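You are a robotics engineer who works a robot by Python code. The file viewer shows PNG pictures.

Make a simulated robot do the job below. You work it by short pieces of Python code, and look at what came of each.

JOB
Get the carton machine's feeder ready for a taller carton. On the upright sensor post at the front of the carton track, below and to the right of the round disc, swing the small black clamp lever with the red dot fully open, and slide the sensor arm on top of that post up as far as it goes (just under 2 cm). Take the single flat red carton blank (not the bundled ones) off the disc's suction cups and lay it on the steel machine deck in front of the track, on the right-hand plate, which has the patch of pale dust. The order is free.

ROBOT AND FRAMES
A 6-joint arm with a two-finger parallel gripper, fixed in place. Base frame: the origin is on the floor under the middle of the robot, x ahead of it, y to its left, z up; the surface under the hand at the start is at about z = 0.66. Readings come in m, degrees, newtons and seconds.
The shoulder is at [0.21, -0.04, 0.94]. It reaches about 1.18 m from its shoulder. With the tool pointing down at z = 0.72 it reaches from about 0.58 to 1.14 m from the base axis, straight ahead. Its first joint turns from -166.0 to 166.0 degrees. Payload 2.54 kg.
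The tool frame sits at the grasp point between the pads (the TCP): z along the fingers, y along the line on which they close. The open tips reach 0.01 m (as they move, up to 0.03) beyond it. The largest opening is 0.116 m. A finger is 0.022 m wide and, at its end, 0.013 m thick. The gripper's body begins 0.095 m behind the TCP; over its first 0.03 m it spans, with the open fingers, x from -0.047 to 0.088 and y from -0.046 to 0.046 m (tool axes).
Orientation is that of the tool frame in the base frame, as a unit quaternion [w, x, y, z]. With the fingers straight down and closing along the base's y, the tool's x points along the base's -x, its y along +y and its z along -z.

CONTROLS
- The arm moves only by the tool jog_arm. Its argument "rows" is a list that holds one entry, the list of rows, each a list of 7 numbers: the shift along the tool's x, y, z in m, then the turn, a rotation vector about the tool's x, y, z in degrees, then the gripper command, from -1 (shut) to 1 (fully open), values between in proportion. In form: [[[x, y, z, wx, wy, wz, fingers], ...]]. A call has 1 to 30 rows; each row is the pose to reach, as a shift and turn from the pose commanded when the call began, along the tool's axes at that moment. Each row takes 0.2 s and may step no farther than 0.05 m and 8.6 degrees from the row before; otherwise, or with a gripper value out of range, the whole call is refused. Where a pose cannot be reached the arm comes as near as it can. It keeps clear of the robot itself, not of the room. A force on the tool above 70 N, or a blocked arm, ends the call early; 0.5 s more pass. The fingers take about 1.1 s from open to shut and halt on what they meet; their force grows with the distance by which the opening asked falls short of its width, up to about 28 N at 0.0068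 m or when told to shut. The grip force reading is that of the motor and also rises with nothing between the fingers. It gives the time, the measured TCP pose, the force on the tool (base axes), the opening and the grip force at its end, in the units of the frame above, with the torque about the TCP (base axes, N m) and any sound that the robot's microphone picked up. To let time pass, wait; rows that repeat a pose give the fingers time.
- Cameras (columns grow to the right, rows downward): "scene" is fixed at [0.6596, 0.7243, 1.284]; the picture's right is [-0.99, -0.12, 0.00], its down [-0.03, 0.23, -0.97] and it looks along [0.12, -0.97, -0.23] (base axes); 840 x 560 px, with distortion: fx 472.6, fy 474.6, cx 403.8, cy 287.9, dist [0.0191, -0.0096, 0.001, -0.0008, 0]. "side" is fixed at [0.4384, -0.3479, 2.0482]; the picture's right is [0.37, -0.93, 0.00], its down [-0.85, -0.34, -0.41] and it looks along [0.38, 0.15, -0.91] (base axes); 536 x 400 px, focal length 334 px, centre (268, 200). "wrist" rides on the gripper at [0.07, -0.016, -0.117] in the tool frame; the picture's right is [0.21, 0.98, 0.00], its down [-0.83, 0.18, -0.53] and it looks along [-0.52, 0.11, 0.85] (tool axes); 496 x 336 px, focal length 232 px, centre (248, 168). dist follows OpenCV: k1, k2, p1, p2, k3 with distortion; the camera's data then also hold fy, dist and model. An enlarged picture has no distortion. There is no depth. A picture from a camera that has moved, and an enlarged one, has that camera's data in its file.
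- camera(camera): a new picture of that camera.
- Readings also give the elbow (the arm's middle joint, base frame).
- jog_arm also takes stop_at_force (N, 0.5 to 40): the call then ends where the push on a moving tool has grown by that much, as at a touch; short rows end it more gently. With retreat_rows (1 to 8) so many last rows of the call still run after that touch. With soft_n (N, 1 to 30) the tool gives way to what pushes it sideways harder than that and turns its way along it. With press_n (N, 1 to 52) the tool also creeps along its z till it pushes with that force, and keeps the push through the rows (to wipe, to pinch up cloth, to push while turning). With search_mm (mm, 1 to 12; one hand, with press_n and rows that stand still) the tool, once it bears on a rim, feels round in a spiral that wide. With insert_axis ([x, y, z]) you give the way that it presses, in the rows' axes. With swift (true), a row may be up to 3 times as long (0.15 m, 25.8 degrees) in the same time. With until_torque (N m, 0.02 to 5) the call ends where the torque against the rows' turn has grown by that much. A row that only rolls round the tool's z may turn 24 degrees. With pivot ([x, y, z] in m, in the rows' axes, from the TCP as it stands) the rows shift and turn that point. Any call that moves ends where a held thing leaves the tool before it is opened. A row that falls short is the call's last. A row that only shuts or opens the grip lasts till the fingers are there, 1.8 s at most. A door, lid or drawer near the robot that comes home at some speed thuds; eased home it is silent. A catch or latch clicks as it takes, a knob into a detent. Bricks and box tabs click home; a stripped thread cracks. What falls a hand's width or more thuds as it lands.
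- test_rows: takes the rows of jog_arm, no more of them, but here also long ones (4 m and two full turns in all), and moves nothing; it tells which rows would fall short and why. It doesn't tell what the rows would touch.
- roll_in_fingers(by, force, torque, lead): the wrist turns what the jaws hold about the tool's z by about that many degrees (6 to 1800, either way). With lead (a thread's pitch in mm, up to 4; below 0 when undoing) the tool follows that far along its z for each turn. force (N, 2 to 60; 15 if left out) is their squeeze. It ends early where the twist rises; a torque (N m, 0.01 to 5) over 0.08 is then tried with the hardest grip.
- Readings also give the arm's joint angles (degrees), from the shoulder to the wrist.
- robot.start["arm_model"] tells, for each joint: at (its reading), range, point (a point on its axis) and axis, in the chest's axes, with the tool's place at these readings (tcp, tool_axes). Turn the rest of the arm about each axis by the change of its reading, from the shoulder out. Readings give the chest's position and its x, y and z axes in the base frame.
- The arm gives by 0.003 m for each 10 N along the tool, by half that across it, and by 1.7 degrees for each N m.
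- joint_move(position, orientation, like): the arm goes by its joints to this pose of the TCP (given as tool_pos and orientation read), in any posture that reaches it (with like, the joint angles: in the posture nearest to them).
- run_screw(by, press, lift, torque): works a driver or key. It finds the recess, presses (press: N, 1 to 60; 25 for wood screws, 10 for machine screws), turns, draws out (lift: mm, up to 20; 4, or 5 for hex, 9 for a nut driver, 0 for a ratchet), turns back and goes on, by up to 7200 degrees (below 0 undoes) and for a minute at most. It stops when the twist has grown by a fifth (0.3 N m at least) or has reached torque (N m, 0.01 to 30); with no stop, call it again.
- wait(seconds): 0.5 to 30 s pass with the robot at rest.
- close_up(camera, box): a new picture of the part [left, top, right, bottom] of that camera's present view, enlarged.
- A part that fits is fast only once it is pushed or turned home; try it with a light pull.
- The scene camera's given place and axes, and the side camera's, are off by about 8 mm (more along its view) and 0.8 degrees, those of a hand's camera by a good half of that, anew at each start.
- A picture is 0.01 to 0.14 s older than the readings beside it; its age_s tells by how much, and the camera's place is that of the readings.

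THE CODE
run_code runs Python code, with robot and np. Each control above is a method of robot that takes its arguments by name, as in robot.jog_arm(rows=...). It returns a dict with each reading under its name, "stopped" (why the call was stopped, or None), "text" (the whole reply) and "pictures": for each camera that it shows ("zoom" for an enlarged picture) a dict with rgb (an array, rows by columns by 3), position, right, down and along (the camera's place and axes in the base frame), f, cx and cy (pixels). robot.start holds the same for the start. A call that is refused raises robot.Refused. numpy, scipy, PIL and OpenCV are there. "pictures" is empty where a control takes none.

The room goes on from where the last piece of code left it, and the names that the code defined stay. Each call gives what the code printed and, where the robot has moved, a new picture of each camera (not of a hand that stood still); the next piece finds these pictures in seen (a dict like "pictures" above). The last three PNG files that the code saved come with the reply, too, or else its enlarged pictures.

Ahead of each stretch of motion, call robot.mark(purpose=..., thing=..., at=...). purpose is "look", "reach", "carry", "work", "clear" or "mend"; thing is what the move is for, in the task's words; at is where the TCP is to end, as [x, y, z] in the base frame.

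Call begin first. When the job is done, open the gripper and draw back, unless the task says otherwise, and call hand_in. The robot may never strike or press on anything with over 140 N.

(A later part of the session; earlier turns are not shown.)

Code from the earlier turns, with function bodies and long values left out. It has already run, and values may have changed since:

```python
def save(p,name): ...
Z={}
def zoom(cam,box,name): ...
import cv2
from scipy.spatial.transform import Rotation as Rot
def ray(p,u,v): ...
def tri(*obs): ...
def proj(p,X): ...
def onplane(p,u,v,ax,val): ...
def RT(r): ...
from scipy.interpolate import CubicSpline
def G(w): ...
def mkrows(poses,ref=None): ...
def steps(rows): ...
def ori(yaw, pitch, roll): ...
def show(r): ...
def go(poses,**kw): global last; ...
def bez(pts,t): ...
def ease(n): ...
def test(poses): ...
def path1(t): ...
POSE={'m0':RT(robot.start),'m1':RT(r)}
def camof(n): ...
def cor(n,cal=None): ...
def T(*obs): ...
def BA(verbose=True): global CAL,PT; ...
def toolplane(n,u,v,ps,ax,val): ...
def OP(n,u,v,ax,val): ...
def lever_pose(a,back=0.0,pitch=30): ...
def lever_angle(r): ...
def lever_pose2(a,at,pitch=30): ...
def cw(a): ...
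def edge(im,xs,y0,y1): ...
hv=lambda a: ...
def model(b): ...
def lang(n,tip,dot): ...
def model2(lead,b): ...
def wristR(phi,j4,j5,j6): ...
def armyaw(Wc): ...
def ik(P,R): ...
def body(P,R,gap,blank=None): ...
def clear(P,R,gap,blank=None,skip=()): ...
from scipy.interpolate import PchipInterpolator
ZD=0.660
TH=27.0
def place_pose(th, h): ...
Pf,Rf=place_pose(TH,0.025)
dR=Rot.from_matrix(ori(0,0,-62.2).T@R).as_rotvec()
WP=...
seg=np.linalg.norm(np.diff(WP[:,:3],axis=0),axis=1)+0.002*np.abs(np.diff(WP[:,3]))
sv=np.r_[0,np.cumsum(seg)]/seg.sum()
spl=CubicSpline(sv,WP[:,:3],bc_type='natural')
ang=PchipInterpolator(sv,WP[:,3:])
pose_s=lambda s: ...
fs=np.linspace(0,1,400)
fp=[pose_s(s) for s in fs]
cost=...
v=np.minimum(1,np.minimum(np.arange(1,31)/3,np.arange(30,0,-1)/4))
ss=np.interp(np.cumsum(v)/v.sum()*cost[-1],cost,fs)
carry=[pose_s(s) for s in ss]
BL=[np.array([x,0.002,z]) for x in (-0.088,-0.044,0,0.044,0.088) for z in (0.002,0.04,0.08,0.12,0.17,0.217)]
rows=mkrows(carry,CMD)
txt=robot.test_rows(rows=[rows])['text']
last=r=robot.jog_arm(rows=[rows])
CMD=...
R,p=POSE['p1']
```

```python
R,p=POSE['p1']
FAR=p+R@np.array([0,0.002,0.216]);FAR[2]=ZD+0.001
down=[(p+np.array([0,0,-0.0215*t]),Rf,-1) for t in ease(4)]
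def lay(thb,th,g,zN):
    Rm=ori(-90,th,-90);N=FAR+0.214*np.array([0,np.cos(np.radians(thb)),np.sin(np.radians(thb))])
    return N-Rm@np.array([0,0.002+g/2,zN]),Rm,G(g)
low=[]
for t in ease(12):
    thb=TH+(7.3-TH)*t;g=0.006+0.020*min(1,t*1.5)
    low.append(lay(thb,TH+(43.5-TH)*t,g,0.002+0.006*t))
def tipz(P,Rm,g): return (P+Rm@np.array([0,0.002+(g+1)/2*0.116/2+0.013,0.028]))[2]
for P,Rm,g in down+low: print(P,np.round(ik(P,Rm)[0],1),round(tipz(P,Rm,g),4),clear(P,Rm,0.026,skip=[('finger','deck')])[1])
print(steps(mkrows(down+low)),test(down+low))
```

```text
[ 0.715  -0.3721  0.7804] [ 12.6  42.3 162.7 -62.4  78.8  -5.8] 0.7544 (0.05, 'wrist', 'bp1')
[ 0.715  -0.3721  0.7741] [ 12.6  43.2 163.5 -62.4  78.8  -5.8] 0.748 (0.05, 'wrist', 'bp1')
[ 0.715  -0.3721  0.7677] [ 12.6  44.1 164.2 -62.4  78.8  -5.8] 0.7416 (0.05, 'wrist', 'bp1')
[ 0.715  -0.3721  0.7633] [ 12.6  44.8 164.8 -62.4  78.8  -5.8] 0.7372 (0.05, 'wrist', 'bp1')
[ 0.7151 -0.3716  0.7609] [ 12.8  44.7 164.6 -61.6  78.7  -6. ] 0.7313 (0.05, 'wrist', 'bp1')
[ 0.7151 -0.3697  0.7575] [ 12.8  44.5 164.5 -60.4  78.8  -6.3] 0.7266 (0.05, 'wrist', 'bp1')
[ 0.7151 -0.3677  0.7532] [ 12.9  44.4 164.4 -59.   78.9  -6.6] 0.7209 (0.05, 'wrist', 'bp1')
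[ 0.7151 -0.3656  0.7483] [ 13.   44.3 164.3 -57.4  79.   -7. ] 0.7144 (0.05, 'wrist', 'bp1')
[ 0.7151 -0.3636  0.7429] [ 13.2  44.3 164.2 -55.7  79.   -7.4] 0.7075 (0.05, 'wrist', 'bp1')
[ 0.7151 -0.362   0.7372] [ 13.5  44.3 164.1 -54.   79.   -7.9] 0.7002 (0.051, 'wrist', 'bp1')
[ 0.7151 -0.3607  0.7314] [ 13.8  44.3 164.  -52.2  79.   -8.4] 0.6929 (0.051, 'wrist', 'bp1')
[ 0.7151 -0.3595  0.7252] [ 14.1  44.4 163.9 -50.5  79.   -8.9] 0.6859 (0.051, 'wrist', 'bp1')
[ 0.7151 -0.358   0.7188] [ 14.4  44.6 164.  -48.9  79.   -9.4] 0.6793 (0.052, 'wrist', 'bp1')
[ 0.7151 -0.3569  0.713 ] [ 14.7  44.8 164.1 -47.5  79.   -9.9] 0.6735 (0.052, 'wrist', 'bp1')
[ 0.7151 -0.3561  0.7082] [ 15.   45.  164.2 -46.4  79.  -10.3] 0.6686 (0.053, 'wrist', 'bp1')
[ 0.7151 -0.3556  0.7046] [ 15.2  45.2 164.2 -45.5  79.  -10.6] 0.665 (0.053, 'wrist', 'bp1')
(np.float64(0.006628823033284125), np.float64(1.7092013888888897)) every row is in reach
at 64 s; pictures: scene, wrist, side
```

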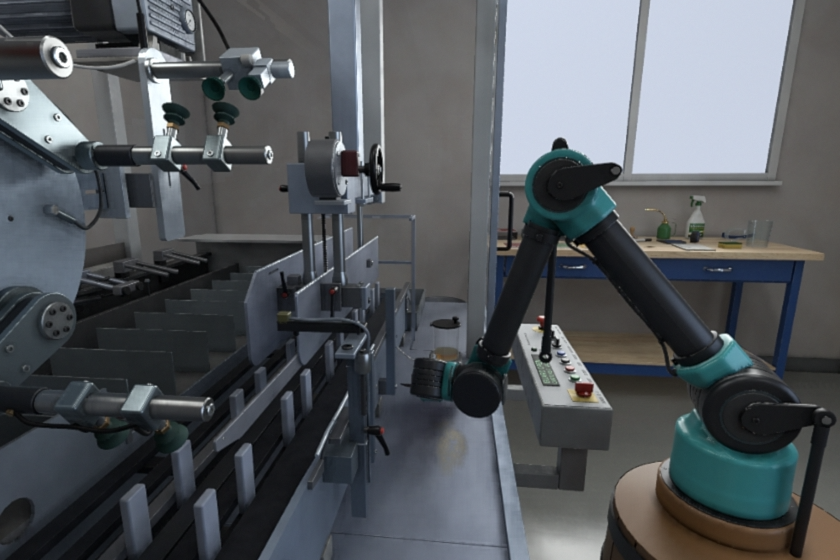

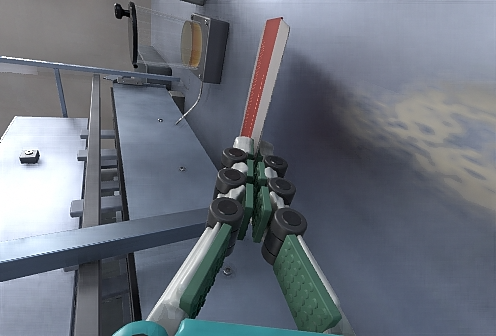

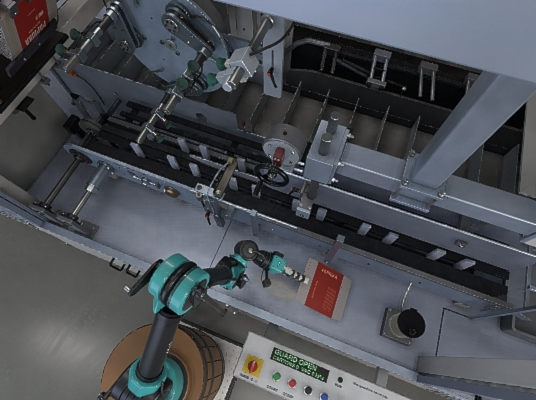

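```python
rod=T(('p1_s',795,200),('p1_rod',262,213));print('link end',rod)
if rod[0][1]>-0.22:
    poses=down+[(down[-1][0],Rf,G(0.006))]+low
    r=go(poses,stop_at_force=8);print(r['text']);POSE['p2']=RT(r)
    zoom('wrist',[130,0,390,230],'p2_w')
    zoom('scene',[350,330,530,460],'p2_s')
    zoom('side',[220,220,420,370],'p2_d')
```

```text
link end (array([ 0.497 , -0.1762,  0.9435]), array([0.0004, 0.0004]))
{'stopped': None, 'time_s': 68.6, 'tool_pos': [0.7157, -0.357, 0.7039], 'ft_force': [-0.1, -0.3, -0.2], 'wrist_torque': [0.05, -0.03, -0.03], 'gripper_width': 0.0258, 'finger_force': 0.2, 'joint angles': [15.3, 45.2, 0.0, 164.2, -45.6, 79.0, -10.4]}
time_s: 68.6
tool_pos: [0.7157, -0.357, 0.7039]
orientation: [0.0, 0.002, 0.918, -0.396]
ft_force: [-0.1, -0.3, -0.2]
wrist_torque: [0.05, -0.03, -0.03]
gripper_width: 0.0258
finger_force: 0.2
joint angles: [15.3, 45.2, 0.0, 164.2, -45.6, 79.0, -10.4]
elbow: [0.5141, -0.1225, 1.2552]
joints allow a turn about the tool's z of: [180.0, -160.0]
chest position: [0.2107, -0.0013, 0.9393]
chest axes: [[1.0, 0.0, -0.0009], [0.0, 1.0, 0.0008], [0.0009, -0.0008, 1.0]]
at 69 s; pictures: scene, wrist, side, p2_w.png, p2_s.png, p2_d.png
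```

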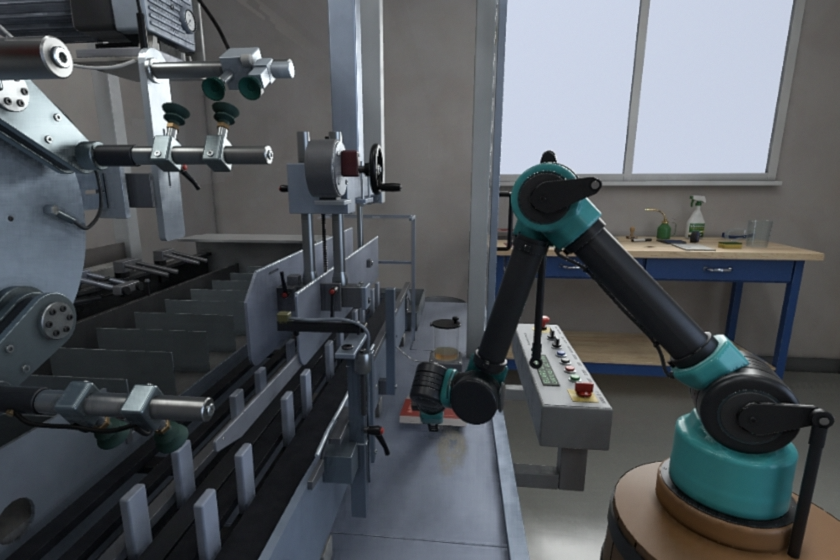

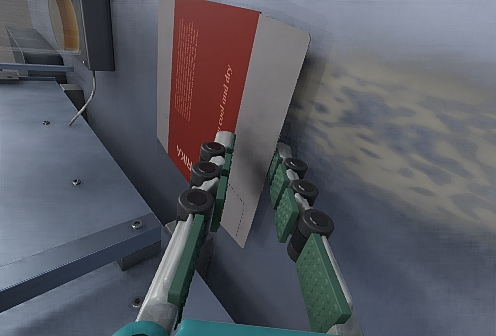

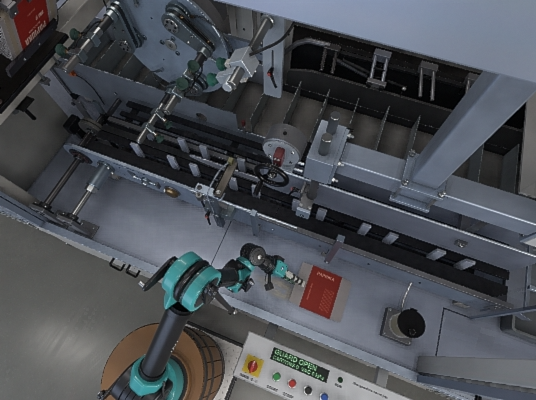

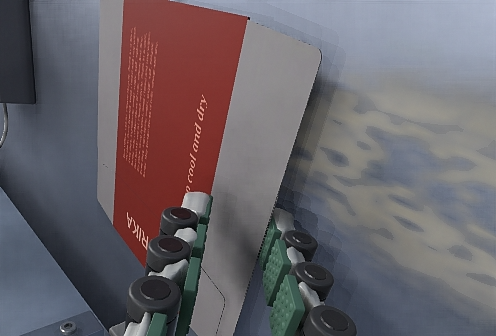

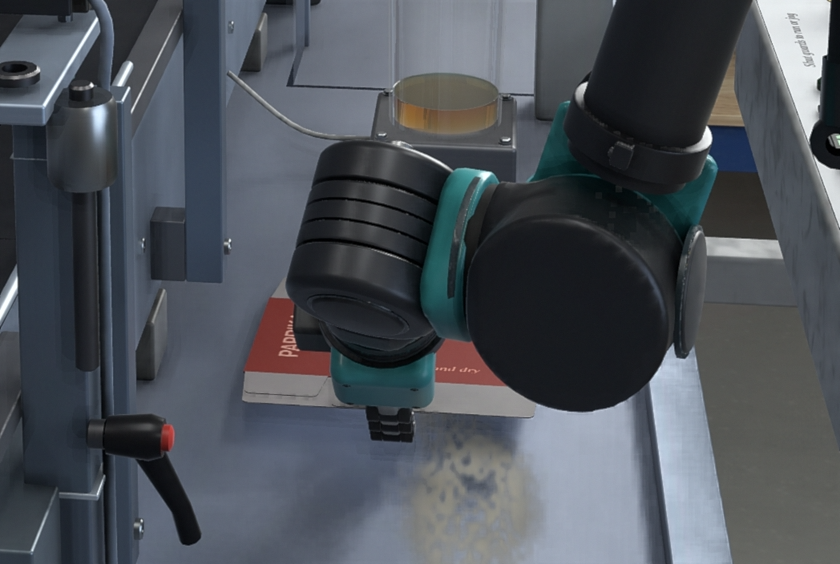

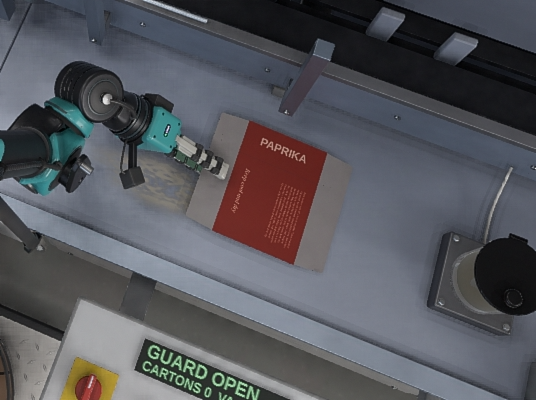

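```python
R,p=POSE['p2']
slide=[(p+np.array([0,dy,0.0003*i]),ori(-90,43.5+2.5*dy/0.035,-90),G(0.026)) for i,dy in enumerate([0.003,0.007,0.012,0.018,0.025,0.035])]
ps=slide[-1][0];Pend=np.array([0.64,-0.24,0.90])
up=[(bez([ps,ps+[0,0.04,0.02],Pend+[0.02,0,-0.08],Pend],t),ori(-90+8*t,46+4*t,-90),G(0.026+0.09*np.clip((t-0.15)/0.7,0,1))) for t in ease(10)]
for P,Rm,g in slide+up: print(P,np.round(ik(P,Rm)[0],1),round(tipz(P,Rm,g),4),clear(P,Rm,(g+1)*0.058,skip=[('finger','deck')])[1])
tx=test(slide+up);print(steps(mkrows(slide+up)),tx)
if tx.startswith('every'):
    robot.mark(purpose='clear',thing='single flat red carton blank',at=[float(v) for v in Pend])
    r=go(slide+up);print(r['text']);POSE['p3']=RT(r)
    zoom('scene',[350,330,530,460],'p3_s')
    zoom('side',[220,220,420,370],'p3_d')
    zoom('scene',[270,290,420,390],'p3_arm')
```

```text
[ 0.7157 -0.354   0.7039] [ 15.1  45.2 164.2 -45.3  79.2 -10.5] 0.6643 (0.053, 'wrist', 'bp1')
[ 0.7157 -0.35    0.7042] [ 14.7  45.  164.1 -45.   79.5 -10.4] 0.6646 (0.052, 'wrist', 'bp1')
[ 0.7157 -0.345   0.7045] [ 14.3  44.8 164.1 -44.7  79.8 -10.1] 0.6649 (0.051, 'wrist', 'bp1')
[ 0.7157 -0.339   0.7048] [ 13.8  44.5 164.  -44.4  80.2  -9.8] 0.6652 (0.05, 'wrist', 'bp1')
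[ 0.7157 -0.332   0.7051] [ 13.2  44.2 164.  -43.9  80.7  -9.5] 0.6655 (0.05, 'wrist', 'bp1')
[ 0.7157 -0.322   0.7054] [ 12.4  43.8 163.9 -43.3  81.4  -9. ] 0.6658 (0.049, 'wrist', 'bp1')
[ 0.715  -0.3143  0.7101] [ 11.7  42.8 163.6 -43.1  81.6  -8.9] 0.6705 (0.051, 'wrist', 'bp1')
[ 0.7122 -0.3038  0.7194] [ 10.8  41.  163.1 -42.8  81.8  -8.8] 0.6797 (0.056, 'wrist', 'bp1')
[ 0.7061 -0.2914  0.7342] [  9.7  38.2 162.1 -42.4  82.   -8.7] 0.6899 (0.065, 'wrist', 'bp1')
[ 0.6969 -0.2784  0.7549] [  8.6  34.3 160.3 -41.9  82.2  -8.6] 0.7055 (0.077, 'wrist', 'bp1')
[ 0.6854 -0.266   0.7802] [  7.6  29.3 157.7 -41.4  82.3  -8.7] 0.7256 (0.08, 'wrist', 'post')
[ 0.6728 -0.2555  0.8083] [  6.7  23.7 154.1 -40.9  82.3  -8.8] 0.7486 (0.086, 'wrist', 'post')
[ 0.661  -0.2476  0.8367] [  6.2  18.  149.8 -40.4  82.1  -9.2] 0.7722 (0.093, 'wrist', 'post')
[ 0.6513 -0.2428  0.8628] [  5.9  12.9 145.3 -39.9  81.8  -9.7] 0.7941 (0.102, 'wrist', 'post')
[ 0.6443 -0.2405  0.8845] [  5.9   8.8 141.2 -39.5  81.4 -10.3] 0.8159 (0.111, 'wrist', 'post')
[ 0.64 -0.24  0.9 ] [  6.1   6.  138.2 -39.1  81.  -10.9] 0.8316 (0.12, 'wrist', 'wheel')
(np.float64(0.03251698358959326), np.float64(1.109086946284963)) every row is in reach
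{'stopped': None, 'time_s': 72.9, 'tool_pos': [0.6397, -0.2402, 0.8996], 'ft_force': [0.8, -0.1, 0.4], 'wrist_torque': [-0.01, -0.01, -0.02], 'gripper_width': 0.1156, 'finger_force': 0.0, 'joint angles': [6.2, 5.9, 0.0, 138.1, -38.9, 80.8, -11.0]}
time_s: 72.9
tool_pos: [0.6397, -0.2402, 0.8996]
orientation: [0.025, -0.067, 0.938, -0.339]
ft_force: [0.8, -0.1, 0.4]
wrist_torque: [-0.01, -0.01, -0.02]
gripper_width: 0.1156
finger_force: 0.0
joint angles: [6.2, 5.9, 0.0, 138.1, -38.9, 80.8, -11.0]
elbow: [0.2571, -0.0403, 1.3844]
joints allow a turn about the tool's z of: [180.0, -160.0]
chest position: [0.2105, -0.0009, 0.9393]
chest axes: [[1.0, 0.0, -0.0007], [0.0, 1.0, 0.0004], [0.0007, -0.0004, 1.0]]
at 73 s; pictures: scene, wrist, side, p3_s.png, p3_d.png, p3_arm.png
```

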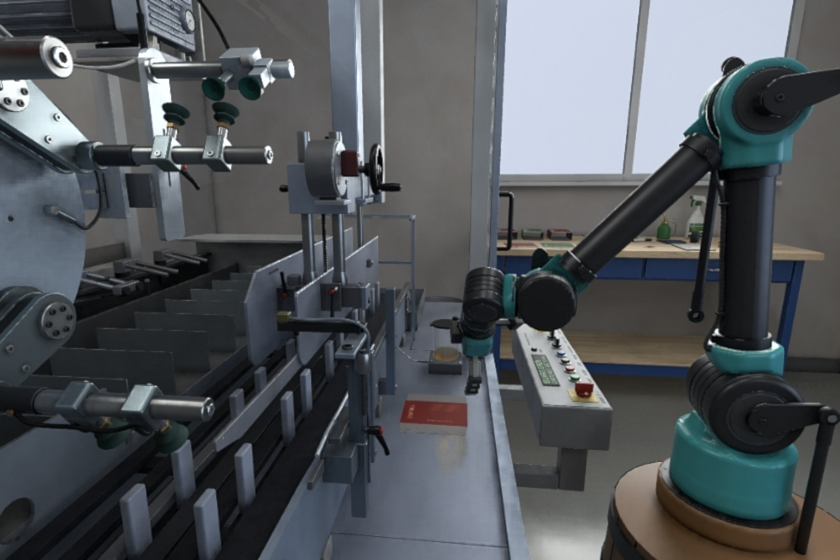

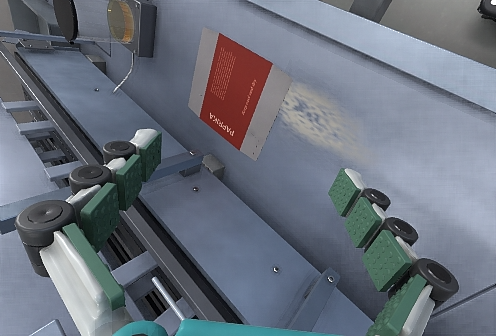

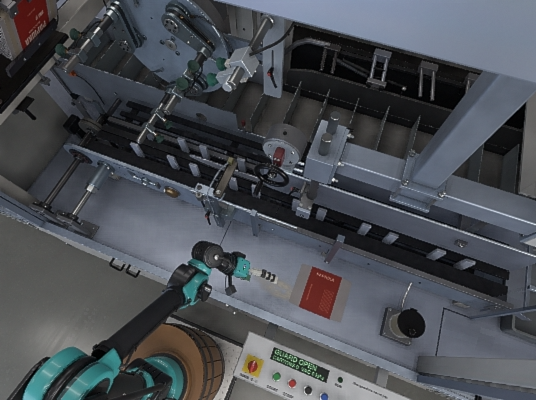

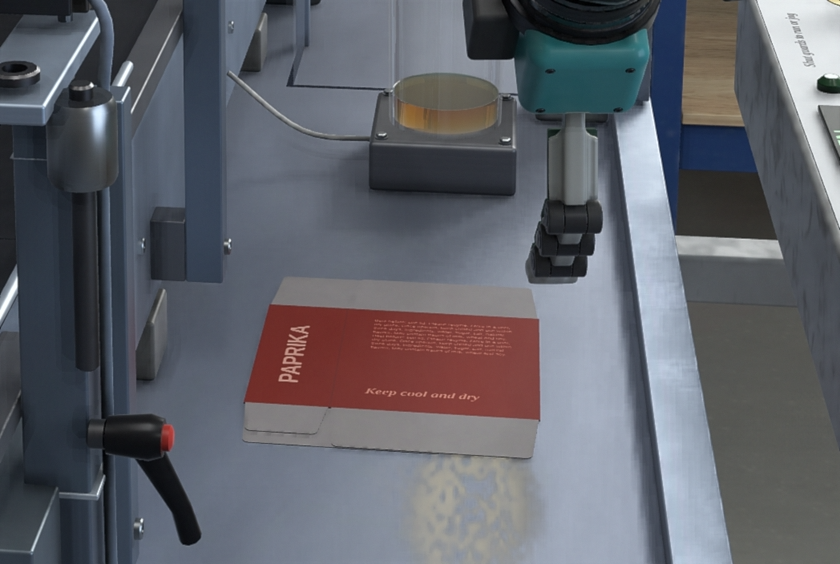

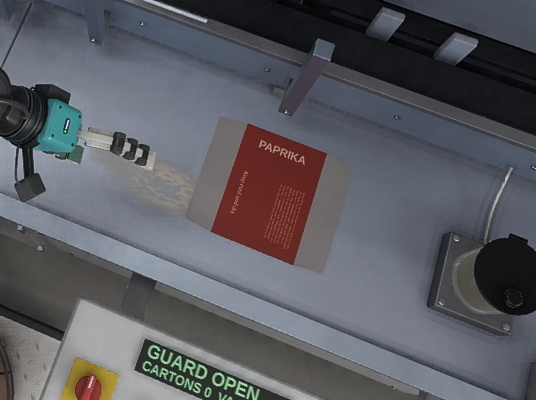

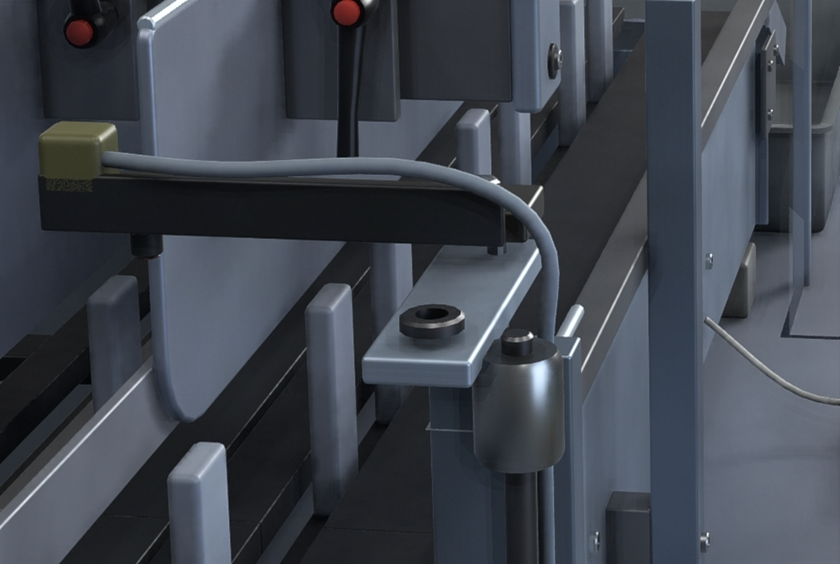

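```python
for nm,a,b in [('near-back',(245,403),(248,123)),('near-front',(540,420),(211,229)),('far-back',(270,305),(327,153)),('far-front',(539,319),(294,265))]:
    print(nm,T(('p3_s',*a),('p3_d',*b)))
zoom('scene',[320,395,440,475],'p3_lever')
def shift(n0,n1,a,b,c,d):
    g0,g1=[cv2.cvtColor(Z[n]['rgb'],cv2.COLOR_RGB2GRAY).astype(np.float32)[a:b,c:d] for n in (n0,n1)]
    return cv2.findTransformECC(g0,g1,np.eye(2,3,dtype=np.float32),cv2.MOTION_TRANSLATION,(3,200,1e-6),None,3)[1][:,2]
print('lever shift px',shift('n1_lever','p3_lever',330,440,420,510),'arm shift px since at its stop',shift('n3_s','p3_arm',290,395,360,480))
zoom('scene',[490,300,640,420],'p3_panel')
```

```text
near-back (array([ 0.8124, -0.3998,  0.6647]), array([0.0002, 0.0002]))
near-front (array([ 0.6399, -0.3984,  0.6644]), array([0.0015, 0.0015]))
far-back (array([ 0.8124, -0.5275,  0.6653]), array([0.0003, 0.0003]))
far-front (array([ 0.6379, -0.5285,  0.6634]), array([0.0003, 0.0003]))
lever shift px [ 0.0152 -0.0237] arm shift px since at its stop [ 0.0388 -0.0541]
at 73 s; pictures: p3_lever.png, p3_panel.png
```

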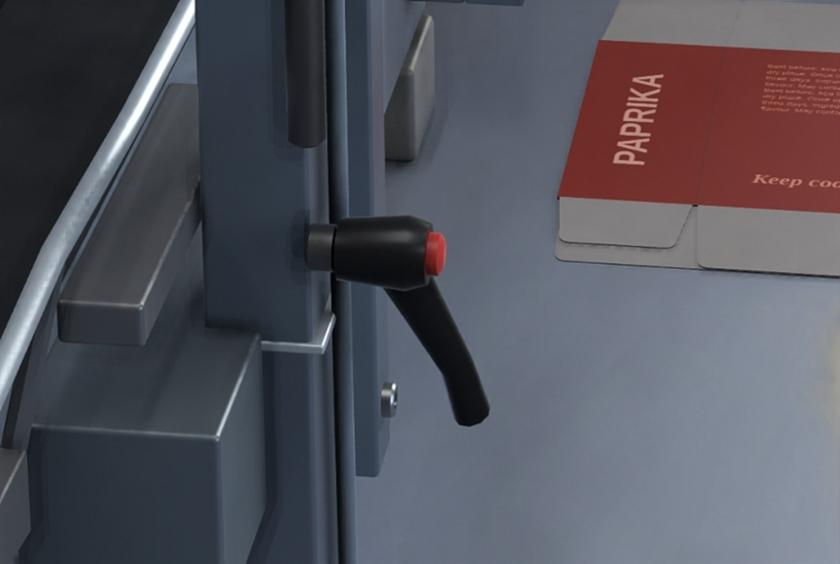

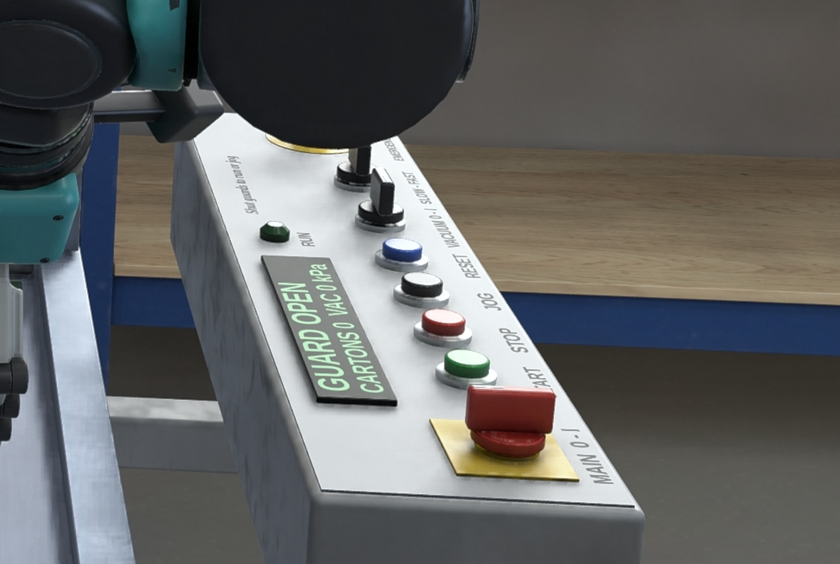

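Request:
hand_in()

```text
Handed in.
```

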